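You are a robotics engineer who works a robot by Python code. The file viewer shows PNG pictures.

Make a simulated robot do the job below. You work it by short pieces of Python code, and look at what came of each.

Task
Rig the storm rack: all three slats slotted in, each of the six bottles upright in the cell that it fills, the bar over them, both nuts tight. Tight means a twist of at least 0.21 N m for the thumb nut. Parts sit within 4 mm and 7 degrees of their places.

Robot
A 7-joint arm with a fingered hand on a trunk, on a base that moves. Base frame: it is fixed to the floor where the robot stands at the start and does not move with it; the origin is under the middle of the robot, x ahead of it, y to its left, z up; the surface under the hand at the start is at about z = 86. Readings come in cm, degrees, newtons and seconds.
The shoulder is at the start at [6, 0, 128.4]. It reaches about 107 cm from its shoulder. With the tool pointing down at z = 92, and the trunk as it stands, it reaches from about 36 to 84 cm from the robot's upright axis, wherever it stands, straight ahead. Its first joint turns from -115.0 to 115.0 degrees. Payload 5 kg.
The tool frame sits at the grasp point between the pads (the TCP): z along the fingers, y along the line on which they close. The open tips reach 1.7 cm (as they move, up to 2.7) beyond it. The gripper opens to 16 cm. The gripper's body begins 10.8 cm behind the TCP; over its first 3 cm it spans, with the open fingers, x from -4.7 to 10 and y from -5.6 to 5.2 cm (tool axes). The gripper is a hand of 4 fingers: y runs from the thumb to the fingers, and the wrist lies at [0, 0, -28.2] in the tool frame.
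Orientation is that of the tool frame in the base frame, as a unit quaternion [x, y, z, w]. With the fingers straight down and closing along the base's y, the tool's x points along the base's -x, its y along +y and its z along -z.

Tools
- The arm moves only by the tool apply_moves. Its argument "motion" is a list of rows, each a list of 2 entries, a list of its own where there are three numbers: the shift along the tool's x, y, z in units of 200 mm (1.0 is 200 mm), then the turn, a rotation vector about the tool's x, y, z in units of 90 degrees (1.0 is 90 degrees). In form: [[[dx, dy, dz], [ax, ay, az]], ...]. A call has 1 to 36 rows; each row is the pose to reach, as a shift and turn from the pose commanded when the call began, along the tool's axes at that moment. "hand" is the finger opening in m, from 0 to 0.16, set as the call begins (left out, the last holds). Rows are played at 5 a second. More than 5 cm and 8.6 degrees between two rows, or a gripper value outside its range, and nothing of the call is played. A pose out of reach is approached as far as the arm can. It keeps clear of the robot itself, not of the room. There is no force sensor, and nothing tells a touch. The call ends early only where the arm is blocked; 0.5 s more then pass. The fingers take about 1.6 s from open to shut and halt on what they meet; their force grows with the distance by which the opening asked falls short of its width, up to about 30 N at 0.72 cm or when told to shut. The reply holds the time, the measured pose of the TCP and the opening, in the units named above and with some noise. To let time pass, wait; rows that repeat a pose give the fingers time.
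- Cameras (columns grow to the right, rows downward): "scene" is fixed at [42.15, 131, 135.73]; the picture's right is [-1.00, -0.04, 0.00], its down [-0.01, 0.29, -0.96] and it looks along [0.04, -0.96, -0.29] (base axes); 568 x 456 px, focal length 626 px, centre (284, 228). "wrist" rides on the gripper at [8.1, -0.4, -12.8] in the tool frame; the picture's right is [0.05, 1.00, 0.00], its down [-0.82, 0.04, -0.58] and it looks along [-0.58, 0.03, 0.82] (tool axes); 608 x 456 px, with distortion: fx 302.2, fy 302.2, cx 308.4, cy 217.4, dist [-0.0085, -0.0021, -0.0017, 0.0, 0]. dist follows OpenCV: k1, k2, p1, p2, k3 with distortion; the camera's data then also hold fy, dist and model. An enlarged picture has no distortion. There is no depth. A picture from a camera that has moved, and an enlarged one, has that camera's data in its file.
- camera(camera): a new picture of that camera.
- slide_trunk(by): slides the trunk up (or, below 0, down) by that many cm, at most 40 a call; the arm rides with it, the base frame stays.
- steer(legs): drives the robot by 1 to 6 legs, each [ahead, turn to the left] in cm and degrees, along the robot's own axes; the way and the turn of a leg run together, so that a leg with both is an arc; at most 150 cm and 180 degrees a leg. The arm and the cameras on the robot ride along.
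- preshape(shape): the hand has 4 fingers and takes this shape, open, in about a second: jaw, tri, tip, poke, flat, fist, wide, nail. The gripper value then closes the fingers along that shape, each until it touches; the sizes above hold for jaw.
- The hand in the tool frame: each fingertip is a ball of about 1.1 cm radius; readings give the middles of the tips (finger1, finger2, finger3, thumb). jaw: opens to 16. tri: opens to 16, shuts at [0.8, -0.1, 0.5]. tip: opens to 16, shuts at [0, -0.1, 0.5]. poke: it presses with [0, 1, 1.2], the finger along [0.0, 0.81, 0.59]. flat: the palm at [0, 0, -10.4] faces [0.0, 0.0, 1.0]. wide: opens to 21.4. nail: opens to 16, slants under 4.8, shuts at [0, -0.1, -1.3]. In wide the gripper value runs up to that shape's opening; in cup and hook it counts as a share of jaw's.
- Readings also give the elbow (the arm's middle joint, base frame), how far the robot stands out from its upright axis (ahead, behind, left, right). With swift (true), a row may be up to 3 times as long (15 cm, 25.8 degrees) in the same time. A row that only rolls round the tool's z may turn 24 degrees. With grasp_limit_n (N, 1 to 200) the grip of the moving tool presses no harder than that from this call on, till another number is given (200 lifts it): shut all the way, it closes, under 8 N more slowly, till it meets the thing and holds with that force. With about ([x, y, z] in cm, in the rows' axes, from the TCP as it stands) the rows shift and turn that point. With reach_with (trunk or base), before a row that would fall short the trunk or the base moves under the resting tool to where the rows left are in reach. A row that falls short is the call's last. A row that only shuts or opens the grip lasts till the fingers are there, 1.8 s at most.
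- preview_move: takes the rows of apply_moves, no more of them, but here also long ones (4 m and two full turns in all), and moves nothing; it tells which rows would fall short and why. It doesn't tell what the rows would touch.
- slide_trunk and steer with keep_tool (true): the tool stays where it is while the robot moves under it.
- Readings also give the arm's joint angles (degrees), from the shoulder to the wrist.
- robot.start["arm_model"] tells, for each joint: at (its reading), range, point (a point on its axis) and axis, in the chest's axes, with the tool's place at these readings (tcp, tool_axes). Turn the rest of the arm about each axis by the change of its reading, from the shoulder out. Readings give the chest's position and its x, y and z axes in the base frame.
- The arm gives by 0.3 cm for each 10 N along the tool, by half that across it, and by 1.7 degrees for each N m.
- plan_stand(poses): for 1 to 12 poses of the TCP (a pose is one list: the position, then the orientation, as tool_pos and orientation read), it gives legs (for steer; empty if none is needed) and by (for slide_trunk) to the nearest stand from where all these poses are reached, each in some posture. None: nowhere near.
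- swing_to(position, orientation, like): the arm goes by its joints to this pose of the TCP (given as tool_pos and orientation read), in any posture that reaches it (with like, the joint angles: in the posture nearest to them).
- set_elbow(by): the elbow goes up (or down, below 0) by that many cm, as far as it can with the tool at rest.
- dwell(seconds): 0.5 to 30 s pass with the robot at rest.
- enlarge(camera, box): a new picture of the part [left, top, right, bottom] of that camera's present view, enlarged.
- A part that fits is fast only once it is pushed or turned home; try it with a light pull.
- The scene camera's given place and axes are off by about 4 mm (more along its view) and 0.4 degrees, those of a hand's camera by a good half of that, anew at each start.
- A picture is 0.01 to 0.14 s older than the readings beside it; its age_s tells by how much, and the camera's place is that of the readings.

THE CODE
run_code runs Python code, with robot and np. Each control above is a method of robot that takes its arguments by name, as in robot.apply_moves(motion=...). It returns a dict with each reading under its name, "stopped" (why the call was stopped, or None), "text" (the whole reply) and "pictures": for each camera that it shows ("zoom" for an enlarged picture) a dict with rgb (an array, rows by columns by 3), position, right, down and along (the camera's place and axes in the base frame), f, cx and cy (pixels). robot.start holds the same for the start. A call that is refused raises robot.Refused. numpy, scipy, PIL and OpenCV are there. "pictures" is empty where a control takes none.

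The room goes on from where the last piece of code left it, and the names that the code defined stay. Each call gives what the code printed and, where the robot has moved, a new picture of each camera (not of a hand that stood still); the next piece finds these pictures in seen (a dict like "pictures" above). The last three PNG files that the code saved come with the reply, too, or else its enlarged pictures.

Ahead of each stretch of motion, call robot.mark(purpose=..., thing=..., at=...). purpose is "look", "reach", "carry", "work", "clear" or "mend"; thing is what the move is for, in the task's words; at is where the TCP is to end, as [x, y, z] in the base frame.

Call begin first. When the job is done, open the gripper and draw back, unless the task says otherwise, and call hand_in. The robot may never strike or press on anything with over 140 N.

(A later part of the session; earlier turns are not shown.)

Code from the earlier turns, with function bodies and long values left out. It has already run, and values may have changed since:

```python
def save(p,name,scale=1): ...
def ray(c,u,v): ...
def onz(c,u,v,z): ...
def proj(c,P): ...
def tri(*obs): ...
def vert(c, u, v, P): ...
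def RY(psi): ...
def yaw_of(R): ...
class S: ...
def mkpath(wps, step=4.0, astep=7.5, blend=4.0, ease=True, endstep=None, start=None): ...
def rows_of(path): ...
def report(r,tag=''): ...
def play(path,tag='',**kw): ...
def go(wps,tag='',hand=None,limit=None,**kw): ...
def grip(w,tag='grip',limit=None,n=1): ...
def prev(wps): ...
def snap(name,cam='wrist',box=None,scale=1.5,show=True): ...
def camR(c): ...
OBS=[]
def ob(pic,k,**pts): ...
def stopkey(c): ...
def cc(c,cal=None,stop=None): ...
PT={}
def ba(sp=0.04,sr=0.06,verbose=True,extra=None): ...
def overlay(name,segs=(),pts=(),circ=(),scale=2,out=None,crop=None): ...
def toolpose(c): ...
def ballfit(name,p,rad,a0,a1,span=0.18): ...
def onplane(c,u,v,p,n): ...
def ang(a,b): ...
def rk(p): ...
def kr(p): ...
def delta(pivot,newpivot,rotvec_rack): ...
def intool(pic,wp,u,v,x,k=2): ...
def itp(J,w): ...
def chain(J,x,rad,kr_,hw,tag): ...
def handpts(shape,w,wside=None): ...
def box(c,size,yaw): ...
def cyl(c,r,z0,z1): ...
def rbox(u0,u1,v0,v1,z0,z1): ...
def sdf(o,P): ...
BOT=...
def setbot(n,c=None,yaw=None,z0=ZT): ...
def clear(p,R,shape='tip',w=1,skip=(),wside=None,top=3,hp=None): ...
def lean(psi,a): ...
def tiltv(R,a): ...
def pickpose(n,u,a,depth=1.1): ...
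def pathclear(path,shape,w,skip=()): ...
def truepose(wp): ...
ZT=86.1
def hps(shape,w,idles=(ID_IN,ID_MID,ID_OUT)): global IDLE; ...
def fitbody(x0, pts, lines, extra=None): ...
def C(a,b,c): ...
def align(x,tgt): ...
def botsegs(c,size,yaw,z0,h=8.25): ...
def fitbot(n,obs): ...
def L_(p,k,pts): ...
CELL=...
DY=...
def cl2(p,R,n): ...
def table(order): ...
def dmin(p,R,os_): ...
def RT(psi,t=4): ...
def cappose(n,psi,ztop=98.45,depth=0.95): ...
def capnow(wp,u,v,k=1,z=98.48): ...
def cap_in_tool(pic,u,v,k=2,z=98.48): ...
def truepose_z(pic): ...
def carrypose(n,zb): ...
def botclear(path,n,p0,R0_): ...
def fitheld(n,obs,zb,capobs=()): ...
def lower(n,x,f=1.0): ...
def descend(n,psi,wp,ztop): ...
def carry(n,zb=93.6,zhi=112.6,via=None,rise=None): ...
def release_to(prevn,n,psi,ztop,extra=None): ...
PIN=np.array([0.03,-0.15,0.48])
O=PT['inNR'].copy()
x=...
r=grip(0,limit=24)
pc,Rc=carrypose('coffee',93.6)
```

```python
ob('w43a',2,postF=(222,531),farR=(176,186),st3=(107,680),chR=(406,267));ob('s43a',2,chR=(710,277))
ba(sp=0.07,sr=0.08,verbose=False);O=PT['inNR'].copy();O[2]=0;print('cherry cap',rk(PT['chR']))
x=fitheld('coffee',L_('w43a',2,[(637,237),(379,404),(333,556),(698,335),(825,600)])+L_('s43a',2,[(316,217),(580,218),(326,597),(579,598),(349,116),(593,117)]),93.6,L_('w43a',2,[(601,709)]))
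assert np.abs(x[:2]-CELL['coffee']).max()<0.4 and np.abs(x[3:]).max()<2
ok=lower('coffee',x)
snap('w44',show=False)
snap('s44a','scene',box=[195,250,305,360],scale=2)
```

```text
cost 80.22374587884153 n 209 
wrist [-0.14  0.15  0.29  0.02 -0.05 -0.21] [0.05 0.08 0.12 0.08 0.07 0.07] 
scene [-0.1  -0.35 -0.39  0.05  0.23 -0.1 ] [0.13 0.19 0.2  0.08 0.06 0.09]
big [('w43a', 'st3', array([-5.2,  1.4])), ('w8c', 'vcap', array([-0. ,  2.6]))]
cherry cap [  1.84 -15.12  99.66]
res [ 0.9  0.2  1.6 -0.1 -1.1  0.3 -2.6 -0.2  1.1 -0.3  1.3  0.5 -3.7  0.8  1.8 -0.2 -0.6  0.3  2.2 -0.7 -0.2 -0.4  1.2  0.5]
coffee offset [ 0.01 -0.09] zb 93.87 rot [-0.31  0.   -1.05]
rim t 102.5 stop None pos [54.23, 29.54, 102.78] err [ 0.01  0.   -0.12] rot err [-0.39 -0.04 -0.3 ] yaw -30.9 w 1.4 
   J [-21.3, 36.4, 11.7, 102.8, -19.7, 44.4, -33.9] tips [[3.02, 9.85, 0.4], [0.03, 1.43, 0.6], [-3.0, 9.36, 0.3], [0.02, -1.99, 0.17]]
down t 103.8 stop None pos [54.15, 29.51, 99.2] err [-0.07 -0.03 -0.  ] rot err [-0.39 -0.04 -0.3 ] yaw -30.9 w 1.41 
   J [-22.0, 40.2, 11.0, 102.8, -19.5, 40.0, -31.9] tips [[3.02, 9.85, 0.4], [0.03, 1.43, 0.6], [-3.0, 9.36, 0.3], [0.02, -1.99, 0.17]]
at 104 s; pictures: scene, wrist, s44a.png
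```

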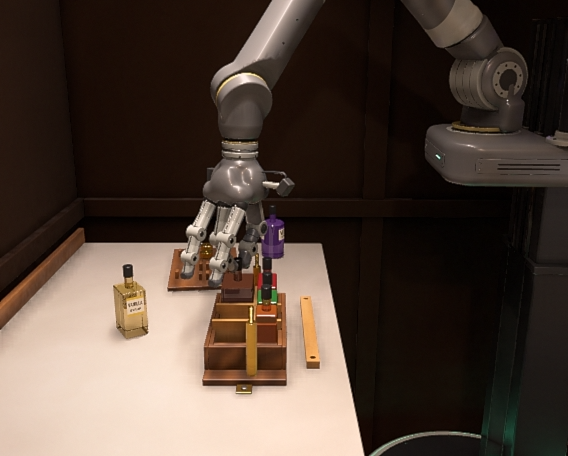

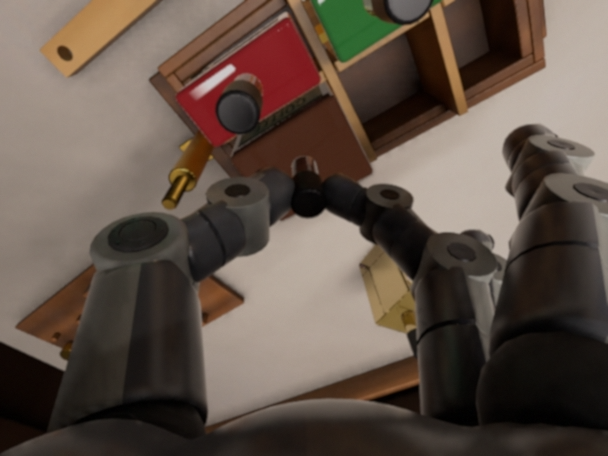

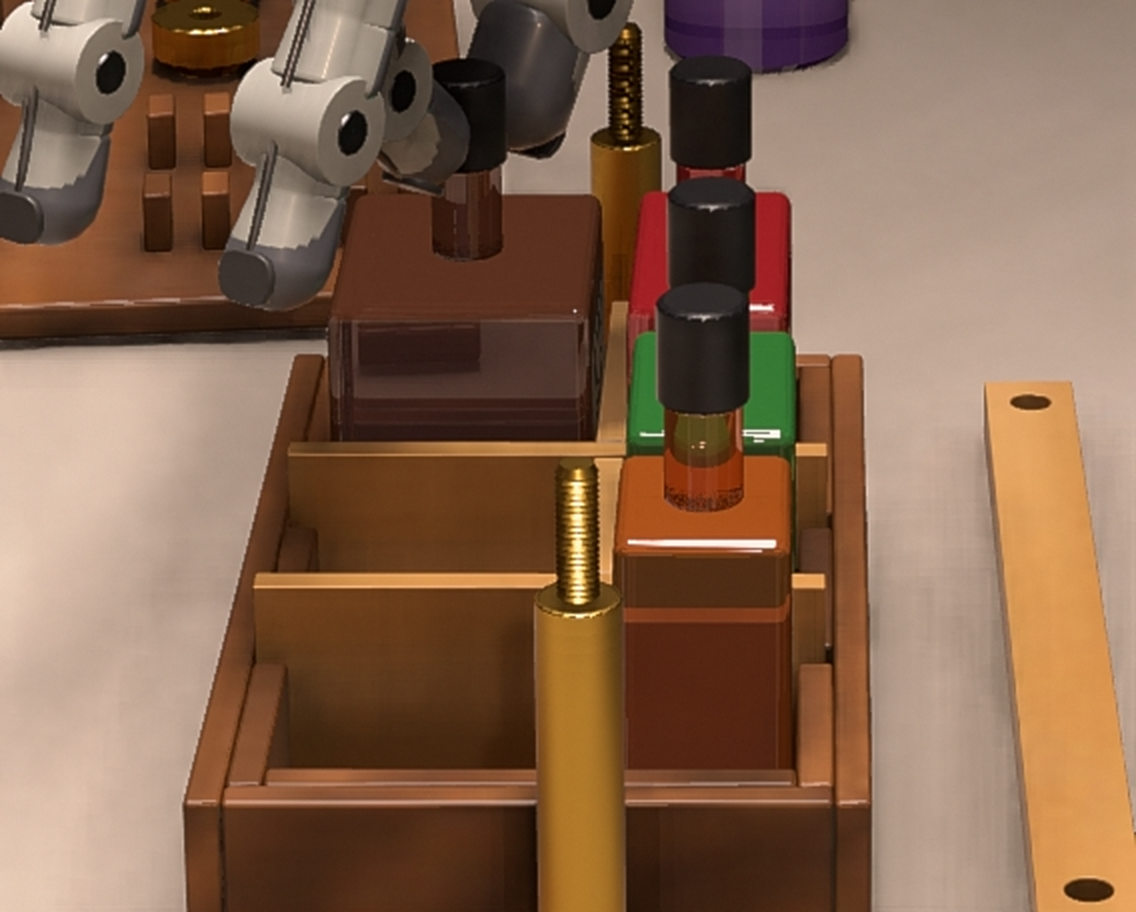

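```python
OBS[:]=[o for o in OBS if not(o[0]=='w43a' and o[1]=='st3')]
release_to('coffee','vanilla',-70,98.57)
snap('w45',show=False);snap('w45a',box=[170,0,450,260],scale=2)
snap('s45a','scene',box=[105,215,305,385],scale=2)
```

```text
release t 105.3 stop None pos [54.22, 29.5, 99.01] err [-0.   -0.04 -0.19] rot err [-0.39 -0.04 -0.3 ] yaw -30.9 w 3.48 
   J [-22.0, 40.4, 11.0, 102.8, -19.5, 39.8, -31.8] tips [[3.07, 12.2, -1.26], [0.04, 2.7, 0.63], [-3.07, 12.38, -1.44], [0.06, -2.93, 0.39]]
[(0.88, 'coffee', 'Ttip'), (2.89, 'coffee', 'Tnail'), (3.22, 'coffee', 'Tnail'), (4.95, 'coffee', 'Tnail'), (6.16, 'vanilla', 'F2nail'), (4.09, 'vanilla', 'F2nail'), (3.81, 'vanilla', 'F2nail'), (3.24, 'vanilla', 'Tnail'), (1.88, 'vanilla', 'Ttip')]
above vanilla t 107.5 stop None pos [73.35, 30.66, 101.32] err [ 0.22  0.02 -0.19] rot err [-0.05  0.04 -0.12] yaw -70.1 w 3.46 
   J [-24.4, 60.2, 0.3, 58.1, -19.4, 67.9, -13.7] tips [[2.99, 12.48, -1.53], [0.04, 2.7, 0.63], [-2.97, 12.43, -1.55], [0.06, -2.93, 0.39]]
at 108 s; pictures: scene, wrist, w45a.png, s45a.png
```

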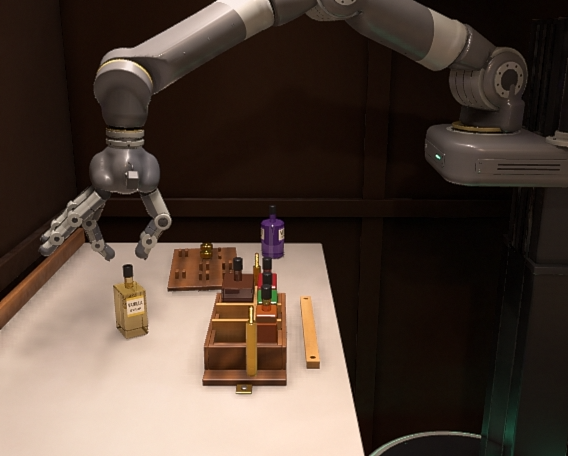

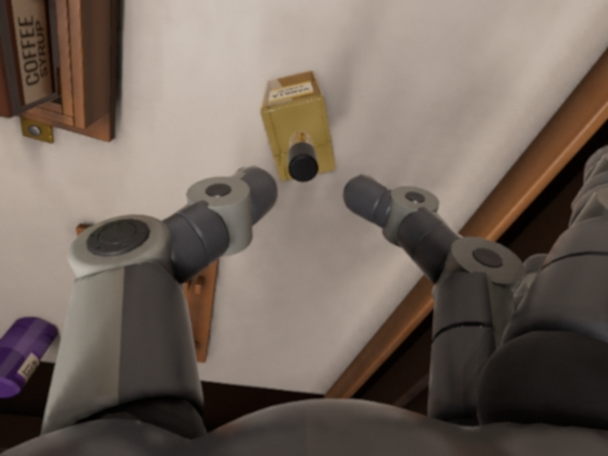

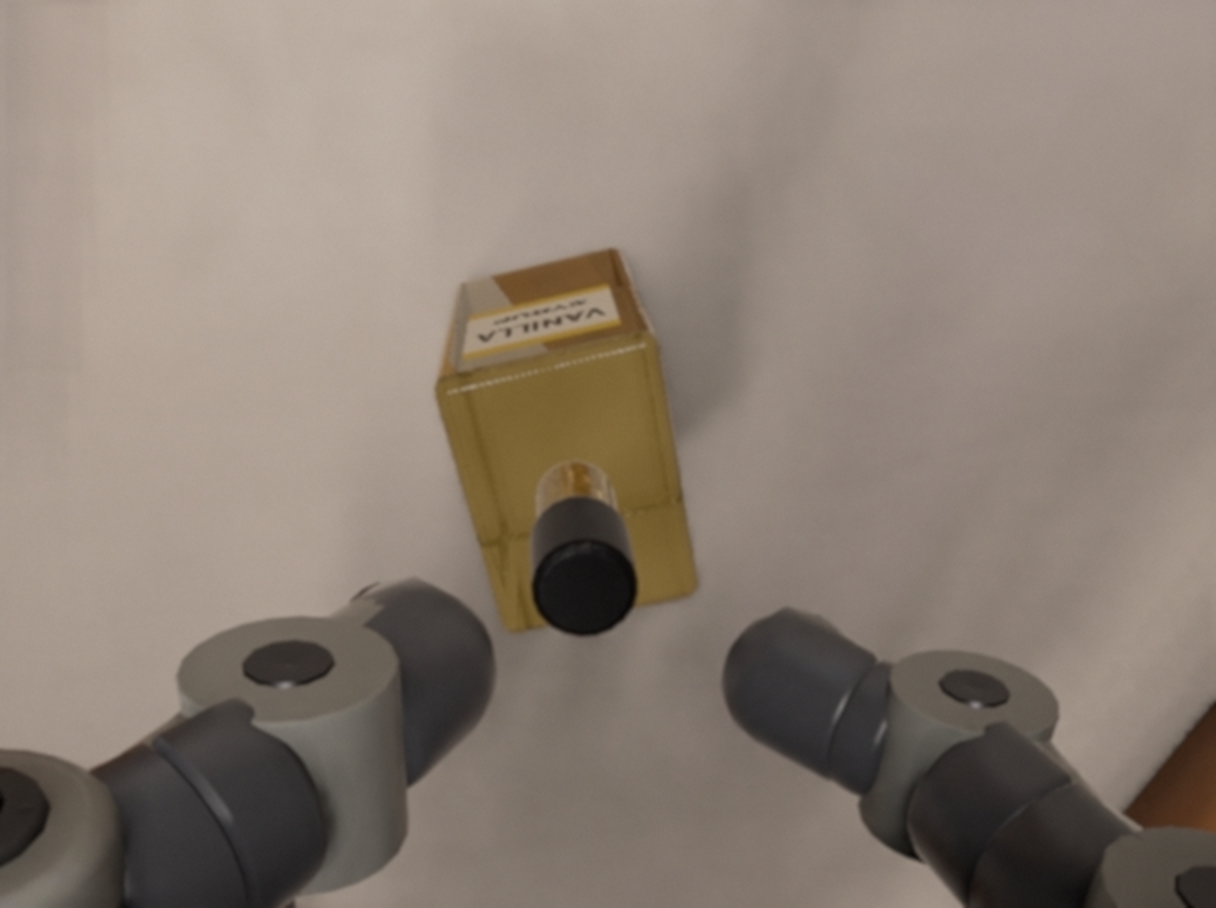

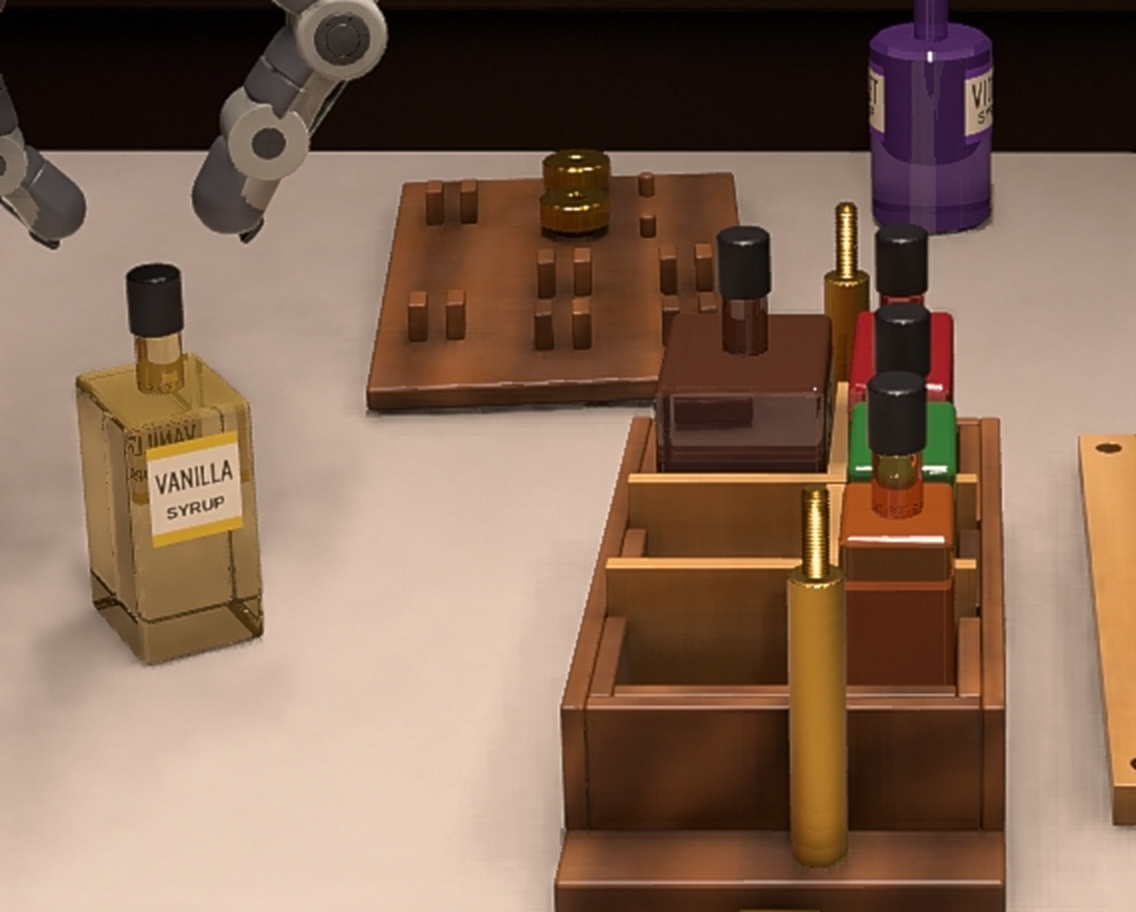

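```python
ob('w45a',2,vacap=(584,587))
ba(sp=0.07,sr=0.08,verbose=False);O=PT['inNR'].copy();O[2]=0
x=fitbot('vanilla',L_('w45a',2,[(436,384),(656,334),(697,592),(509,631),(461,283),(617,248)])+L_('s45a',2,[(78,377),(125,426),(248,400),(196,354),(147,663),(263,635),(94,606)]))
print(PT['vacap'])
BOT['vanilla'].update(c=(x[:2]+PT['vacap'][:2])/2,yaw=x[2],size=(x[3]+.1,x[4]+.1));DY['vanilla']=92.5-x[2]
descend('vanilla',-70,'w45',PT['vacap'][2])
snap('w46',show=False);snap('w46a',box=[210,90,410,260],scale=1)
```

```text
cost 69.84161019453026 n 209 
wrist [-0.16  0.15  0.29 -0.01 -0.   -0.2 ] [0.05 0.08 0.12 0.08 0.07 0.07] 
scene [-0.07 -0.32 -0.33  0.07  0.22 -0.08] [0.13 0.19 0.19 0.08 0.06 0.09]
big [('w8c', 'vcap', array([0.1, 2.5]))]
vanilla [73.07 30.66 34.38  3.99  5.17 94.53] rms 1.1 [np.int64(7), np.int64(6), np.int64(5), np.int64(4), np.int64(3), np.int64(2), np.int64(5), np.int64(6), np.int64(7), np.int64(4), np.int64(2), np.int64(3), np.int64(1)]
[73.04 30.66 98.55]
at vanilla t 108.6 stop None pos [73.13, 30.65, 98.21] err [ 0.17 -0.05 -0.08] rot err [-0.22  0.01  0.04] yaw -69.9 w 3.46 
   J [-24.5, 62.4, 0.6, 58.7, -18.6, 64.3, -12.2] tips [[2.99, 12.48, -1.53], [0.04, 2.7, 0.63], [-2.97, 12.43, -1.55], [0.06, -2.93, 0.39]]
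target [73.17 30.67 98.09]
at 109 s; pictures: scene, wrist, w46a.png
```

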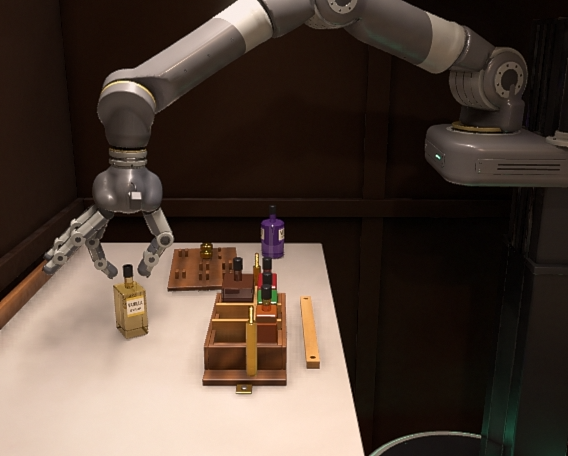

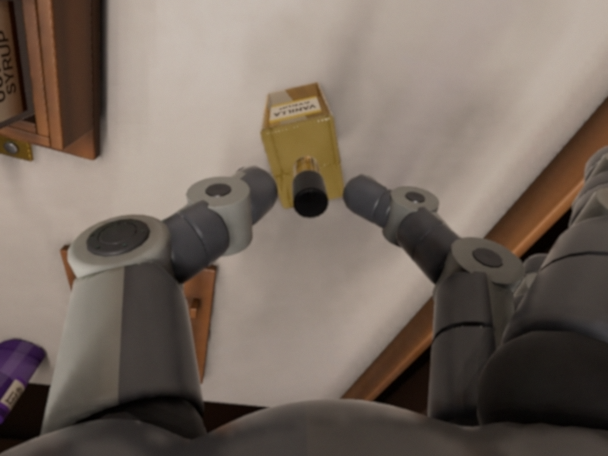

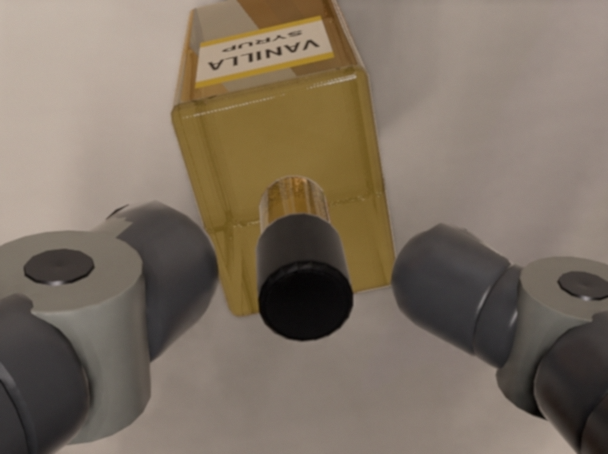

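```python
r=grip(0,limit=22)
snap('w47',show=False)
assert 1.1<r['width']<1.7
pc,Rc=carrypose('vanilla',93.6)
carry('vanilla',zhi=108.5,rise=107.0,via=[(kr([11.5,-3.2,108.5]),Rc)])
snap('w48',show=False);snap('w48a',box=[170,0,450,260],scale=2)
snap('s48a','scene',box=[190,240,300,350],scale=2)
```

```text
grip t 110.3 stop None pos [73.06, 30.75, 97.97] err [ 0.1   0.05 -0.32] rot err [-0.22  0.01  0.04] yaw -69.9 w 1.33 
   J [-24.5, 62.5, 0.6, 58.8, -18.5, 64.1, -12.2] tips [[2.97, 11.36, -0.55], [-0.03, 1.42, 0.56], [-2.97, 11.34, -0.51], [-0.04, -1.87, 0.24]]
[(11.63, 'walls'), (11.63, 'walls'), (11.45, 'walls'), (10.3, 'walls'), (8.72, 'walls'), (7.2, 'x1'), (5.9, 'x1'), (5.11, 'x1'), (3.89, 'x2'), (3.39, 'x2'), (3.54, 'x2'), (2.65, 'orange'), (1.07, 'orange'), (0.9, 'x2')]
(5.63, 'orange', 'Tnail')
over cell t 113.6 stop None pos [53.46, 41.91, 105.43] err [-0.06 -0.09 -0.36] rot err [ 0.05  0.19 -0.18] yaw -12.1 w 1.33 
   J [-29.6, 42.5, 15.4, 87.1, -25.4, 57.0, -45.8] tips [[2.96, 9.43, 0.4], [-0.03, 1.42, 0.56], [-3.01, 9.44, 0.4], [-0.04, -1.87, 0.24]]
at 114 s; pictures: scene, wrist, w48a.png, s48a.png
```

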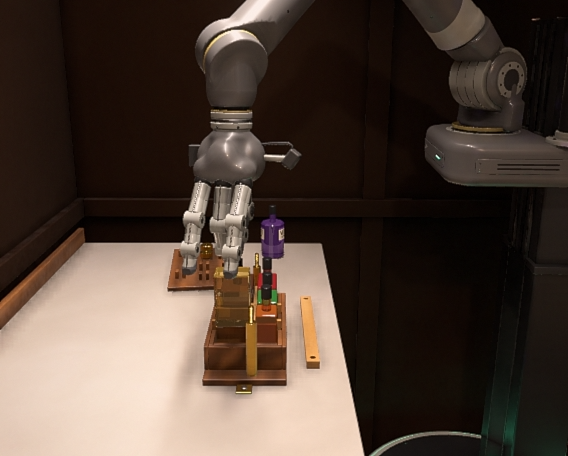

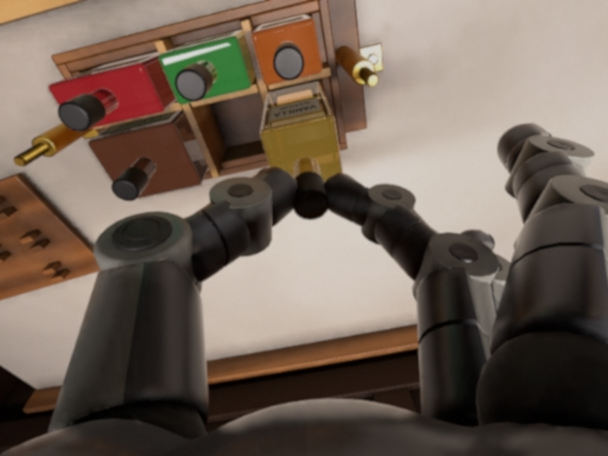

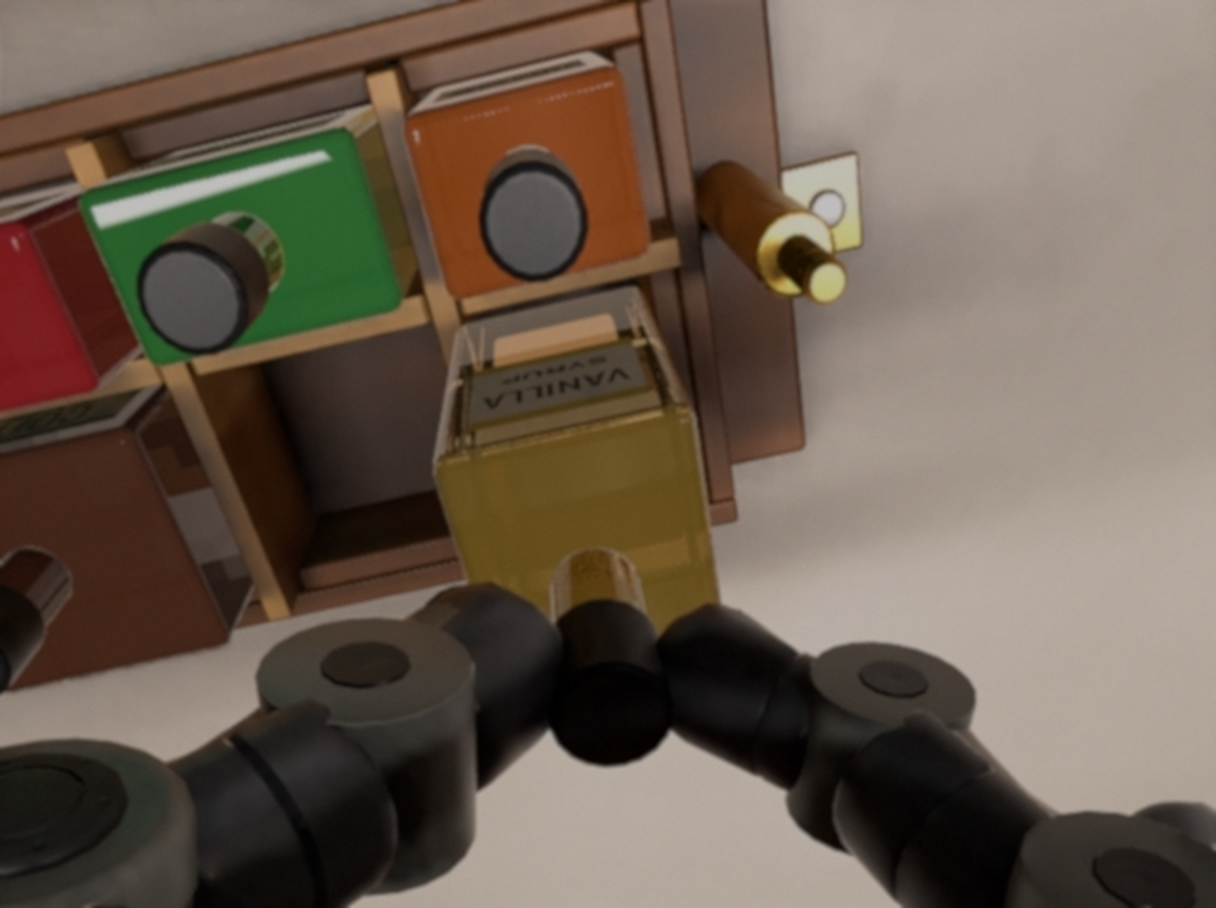

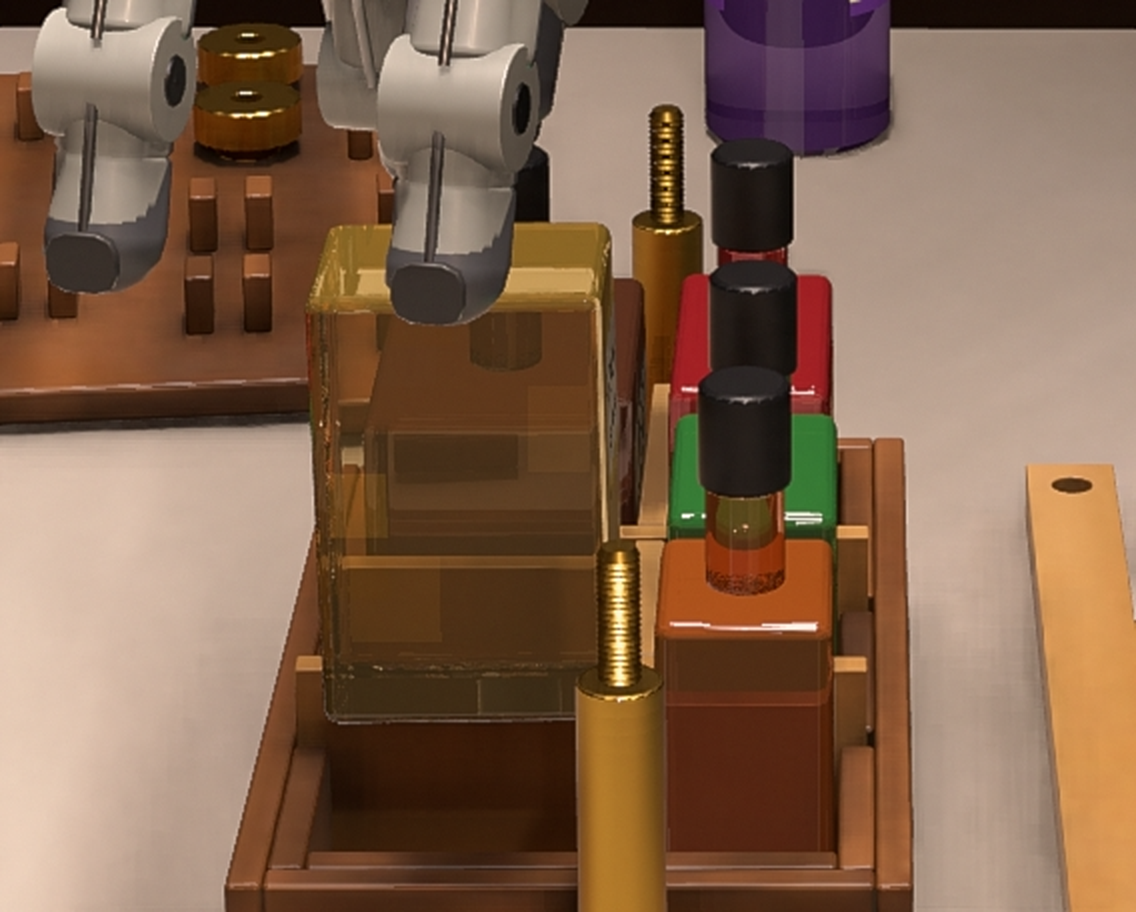

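```python
ob('w48a',2,postN=(827,283),nearL=(737,519),inNR=(613,49),orR=(533,220),miR=(191,297));ob('s48a',2,orR=(744,385),miR=(753,275),chR=(752,153))
ba(sp=0.07,sr=0.08,verbose=False);O=PT['inNR'].copy();O[2]=0;print('caps',[rk(PT[n]) for n in('chR','miR','orR')])
x=fitheld('vanilla',L_('w48a',2,[(459,325),(637,285),(434,466),(692,411)])+L_('s48a',2,[(308,305),(598,304),(327,721),(331,226),(609,225)]),93.5,L_('w48a',2,[(610,715)]))
assert np.abs(x[:2]-CELL['vanilla']).max()<0.4 and np.abs(x[3:]).max()<2
ok=lower('vanilla',x)
snap('w49',show=False)
snap('s49a','scene',box=[190,250,300,360],scale=2)
```

```text
cost 72.50176903993051 n 217 
wrist [-0.16  0.16  0.29  0.01 -0.   -0.2 ] [0.04 0.08 0.12 0.07 0.07 0.07] 
scene [-0.07 -0.35 -0.33  0.05  0.22 -0.06] [0.13 0.19 0.19 0.07 0.06 0.08]
big [('w8c', 'vcap', array([0.1, 2.6]))]
caps [array([  1.82, -15.1 ,  99.69]), array([ 1.62, -7.88, 99.72]), array([ 1.68, -2.24, 99.7 ])]
res [-0.2  0.8  0.2  1.1  1.  -2.1 -1.8 -1.4  0.5 -0.4 -1.7 -1.1  0.7  0.3  0.9  0.8 -1.   0.1  0.7  1.4]
vanilla offset [-0.22 -0.23] zb 93.73 rot [ 0.17  0.77 -0.55]
rim t 114.9 stop None pos [53.58, 42.21, 102.66] err [-0.04 -0.04 -0.18] rot err [ 0.2   0.16 -0.17] yaw -11.5 w 1.34 
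   J [-30.3, 45.2, 14.9, 87.0, -25.6, 53.6, -44.3] tips [[2.96, 9.43, 0.4], [-0.03, 1.42, 0.56], [-3.01, 9.44, 0.4], [-0.04, -1.87, 0.24]]
down t 116.1 stop None pos [53.61, 42.22, 99.16] err [-0.01 -0.03 -0.12] rot err [ 0.2   0.16 -0.17] yaw -11.5 w 1.34 
   J [-30.6, 48.4, 14.4, 87.1, -25.4, 49.7, -42.7] tips [[2.96, 9.43, 0.4], [-0.03, 1.42, 0.56], [-3.01, 9.44, 0.4], [-0.04, -1.87, 0.24]]
at 116 s; pictures: scene, wrist, s49a.png
```

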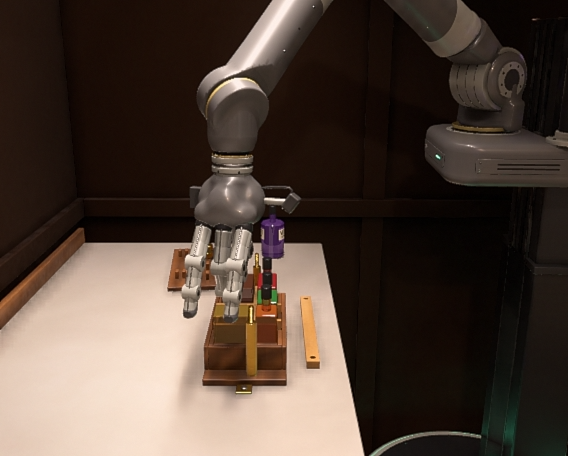

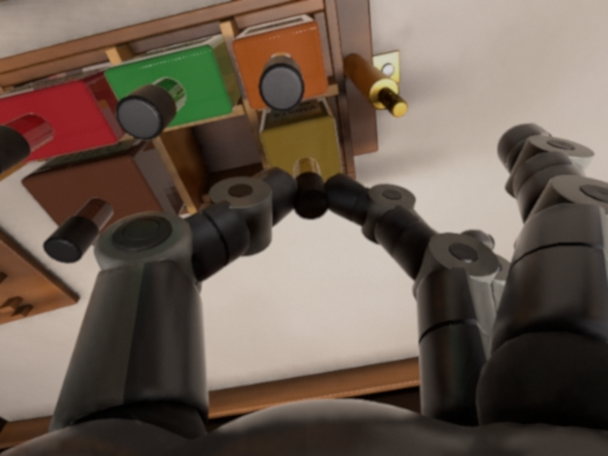

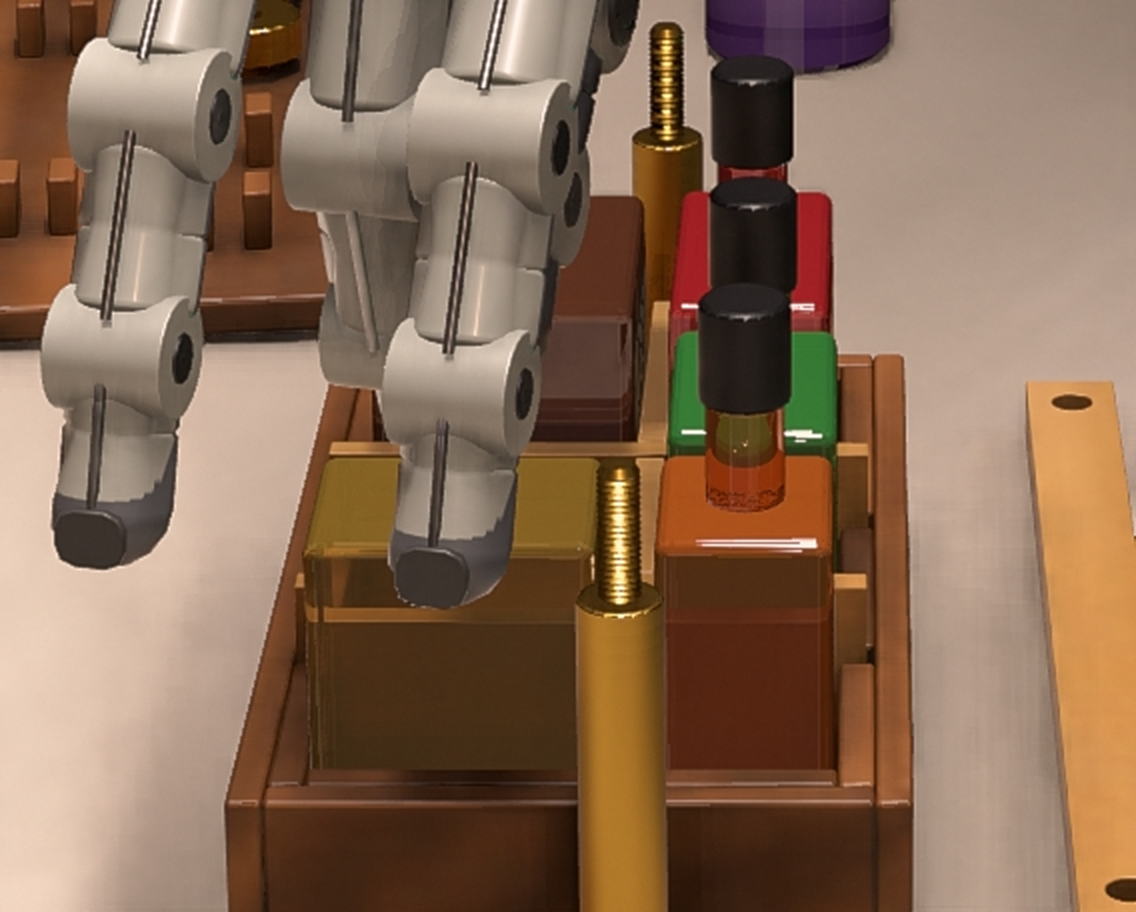

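```python
setbot('vanilla',kr([*CELL['vanilla'],0])[:2],BOT['vanilla']['yaw']+DY['vanilla'],87.3)
for psi in range(-130,-20,8):
    R=RT(psi);p=kr([*CELL['violet'],98.75])-R.apply(PIN);print(psi,cl2(p,R,'violet'))
setbot('vanilla',z0=ZT)
BOT['violet']['c']=PT['vcap'][:2];setbot('violet',z0=ZT)
```

```text
-130 (1.44, 'mint', 'Tk')
-122 (0.87, 'mint', 'Tk')
-114 (0.24, 'mint', 'Tk')
-106 (-0.05, 'mint', 'Tk')
-98 (-0.11, 'mint', 'T')
-90 (-0.26, 'mint', 'T')
-82 (-0.22, 'mint', 'T')
-74 (-0.05, 'mint', 'Tk')
-66 (-0.05, 'mint', 'Tk')
-58 (0.45, 'mint', 'Tk')
-50 (1.09, 'mint', 'Tk')
-42 (1.64, 'mint', 'Tk')
-34 (1.37, 'vanilla', 'F2k')
-26 (0.73, 'vanilla', 'F2k')
at 116 s; pictures: none, as the robot has not moved
```

```python
release_to('vanilla','violet',-40,98.5)
snap('w50',show=False);snap('w50a',box=[170,0,450,260],scale=2)
snap('s50a','scene',box=[225,180,325,280],scale=2)
```

```text
release t 117.6 stop None pos [53.62, 42.21, 99.11] err [-0.   -0.04 -0.17] rot err [ 0.2   0.16 -0.17] yaw -11.5 w 3.21 
   J [-30.5, 48.4, 14.4, 87.1, -25.4, 49.6, -42.7] tips [[3.0, 12.37, -1.42], [0.01, 2.63, 0.59], [-2.95, 12.07, -1.11], [0.02, -2.85, 0.43]]
[(1.01, 'vanilla', 'Ttip'), (3.08, 'vanilla', 'F2nail'), (3.5, 'vanilla', 'F2nail'), (3.03, 'coffee', 'Tnail'), (3.38, 'coffee', 'F2nail'), (3.1, 'coffee', 'F2nail'), (4.45, 'postF', 'F2nail'), (4.89, 'postF', 'F2nail'), (6.37, 'coffee', 'F1tip'), (7.76, 'postF', 'F1tip'), (8.89, 'postF', 'F1tip'), (10.15, 'violet', 'Tk'), (7.1, 'violet', 'Tnail'), (4.32, 'violet', 'Tnail'), (3.53, 'violet', 'Tnail'), (3.22, 'violet', 'Tnail'), (1.82, 'violet', 'Ttip')]
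above violet t 121.5 stop None pos [50.43, -11.4, 101.24] err [ 0.05  0.05 -0.2 ] rot err [-0.13 -0.08 -0.03] yaw -40.0 w 3.2 
   J [23.9, 28.0, 8.1, 121.5, -8.9, 33.8, -75.3] tips [[3.0, 12.49, -1.48], [0.01, 2.63, 0.59], [-2.94, 12.49, -1.55], [0.02, -2.85, 0.43]]
at 122 s; pictures: scene, wrist, w50a.png, s50a.png
```

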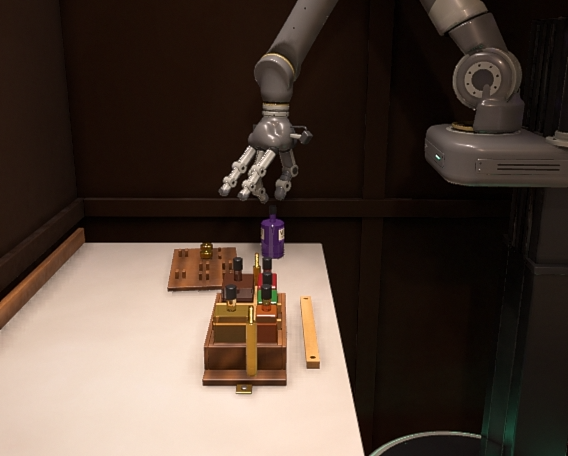

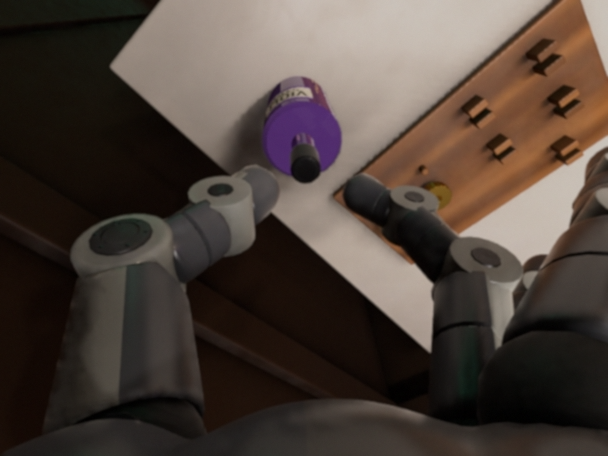

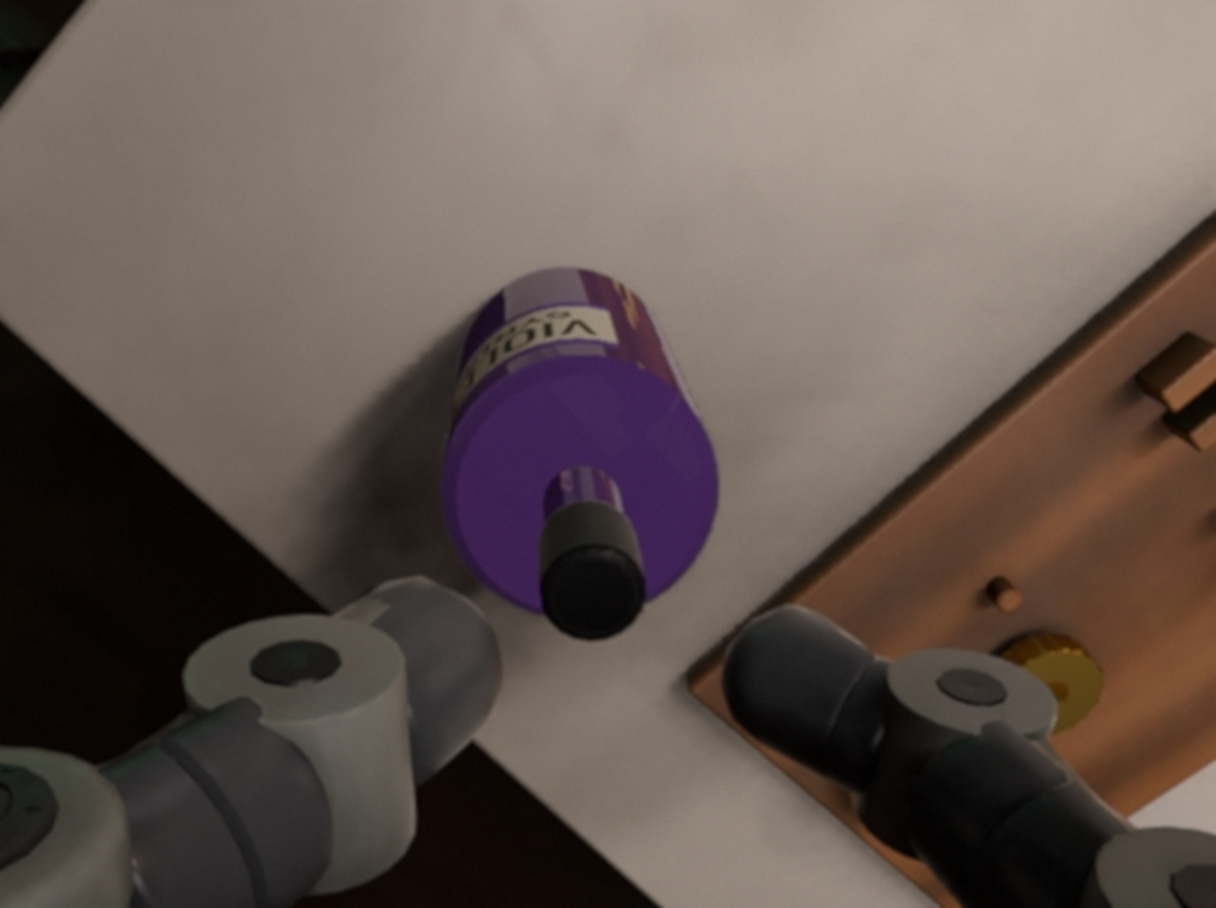

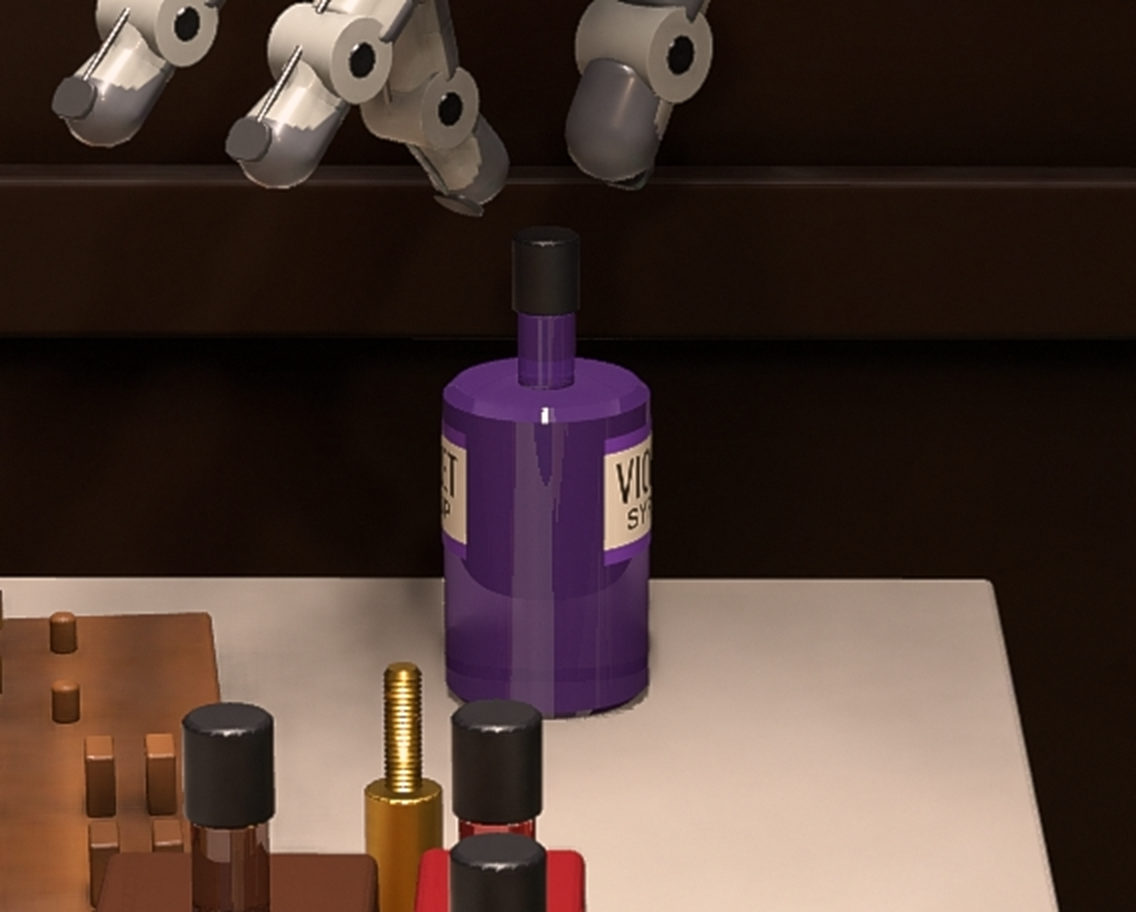

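```python
OBS[:]=[o for o in OBS if not(o[0] in('w8c','w23') and o[1]=='vcap')]
ob('w50a',2,vcap=(593,592),st1=(689,687),peg1=(1008,597));ob('s50a',2,vcap=(546,235))
ba(sp=0.07,sr=0.08,verbose=False);O=PT['inNR'].copy();O[2]=0;print(PT['vcap'])
BOT['violet']['c']=PT['vcap'][:2];setbot('violet',z0=ZT)
descend('violet',-40,'w50',PT['vcap'][2])
snap('w51',show=False);snap('w51a',box=[210,90,410,260],scale=1)
```

```text
cost 69.60819660539714 n 219 
wrist [-0.16  0.15  0.3   0.02  0.   -0.21] [0.04 0.08 0.12 0.07 0.07 0.07] 
scene [-0.08 -0.33 -0.32  0.06  0.22 -0.08] [0.12 0.18 0.19 0.07 0.06 0.08]
big []
[ 50.3  -11.52  98.44]
at violet t 122.6 stop None pos [50.33, -11.44, 98.0] err [ 0.01  0.01 -0.18] rot err [-0.02 -0.12 -0.03] yaw -40.0 w 3.2 
   J [23.6, 32.0, 7.7, 121.6, -8.2, 28.9, -73.7] tips [[3.0, 12.49, -1.48], [0.01, 2.63, 0.59], [-2.94, 12.49, -1.55], [0.02, -2.85, 0.43]]
target [ 50.39 -11.45  97.98]
at 123 s; pictures: scene, wrist, w51a.png
```

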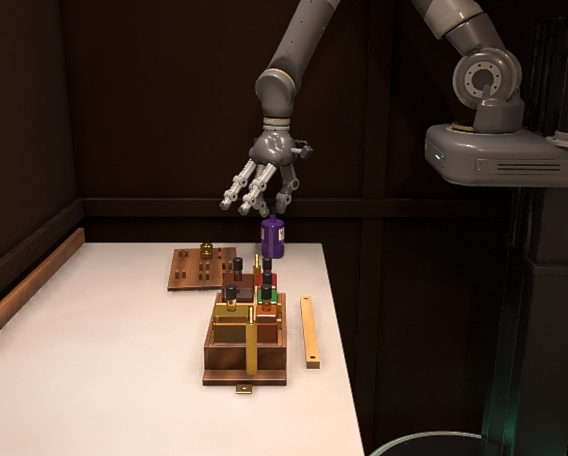

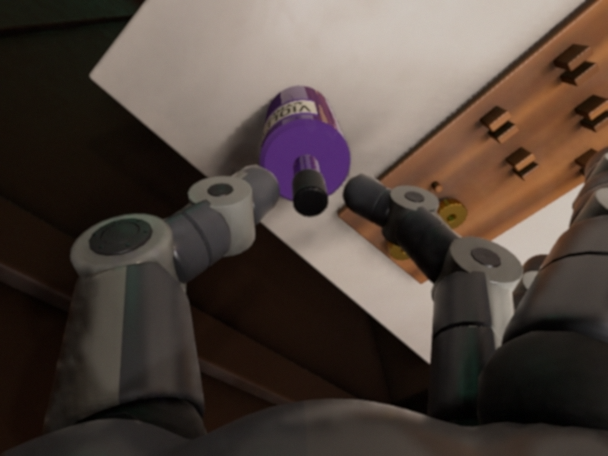

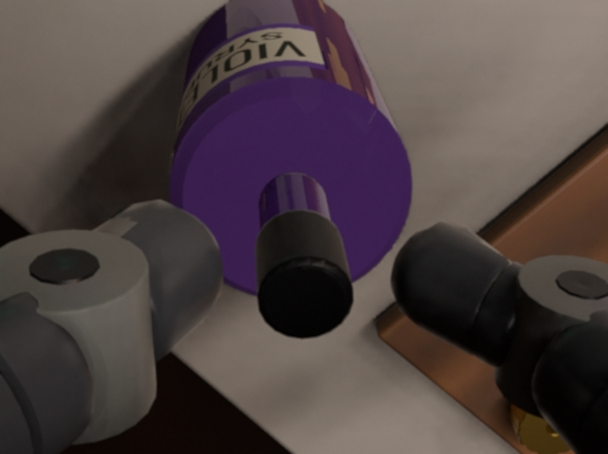

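```python
r=grip(0,limit=22)
snap('w52',show=False)
assert 1.1<r['width']<1.7
pc,Rc=carrypose('violet',96.0)
carry('violet',zb=96.0,zhi=114.3,rise=107.0,via=[([53.5,17,114.3],Rc)])
snap('w53',show=False);snap('w53a',box=[170,0,450,260],scale=2)
snap('s53a','scene',box=[190,215,300,325],scale=2)
```

```text
grip t 123.9 stop None pos [50.35, -11.43, 97.96] err [ 0.03  0.02 -0.22] rot err [-0.02 -0.13  0.08] yaw -39.9 w 1.44 
   J [23.6, 32.0, 7.8, 121.6, -8.2, 28.8, -73.7] tips [[3.02, 12.02, -0.94], [0.04, 1.52, 0.63], [-3.01, 11.97, -1.12], [0.0, -1.99, 0.29]]
[(11.48, 'nuts'), (11.67, 'nuts'), (12.37, 'nuts'), (12.64, 'nuts'), (12.82, 'nuts'), (13.13, 'nuts'), (14.05, 'nuts'), (14.89, 'postF'), (11.82, 'postF'), (8.82, 'postF'), (6.17, 'postF'), (4.14, 'postF'), (3.72, 'postF'), (2.85, 'coffee'), (2.57, 'coffee'), (2.57, 'coffee'), (2.98, 'mint'), (1.81, 'mint'), (1.82, 'mint'), (1.01, 'vanilla')]
(7.06, 'mint', 'Tnail')
over cell t 128.4 stop None pos [53.84, 36.38, 107.88] err [-0.04 -0.11 -0.2 ] rot err [ 0.27  0.01 -0.02] yaw -40.0 w 1.46 
   J [-24.7, 35.9, 16.2, 94.9, -26.0, 54.5, -19.2] tips [[2.96, 9.89, 0.24], [0.04, 1.52, 0.63], [-3.04, 9.98, 0.27], [0.04, -1.92, 0.32]]
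at 128 s; pictures: scene, wrist, w53a.png, s53a.png
```

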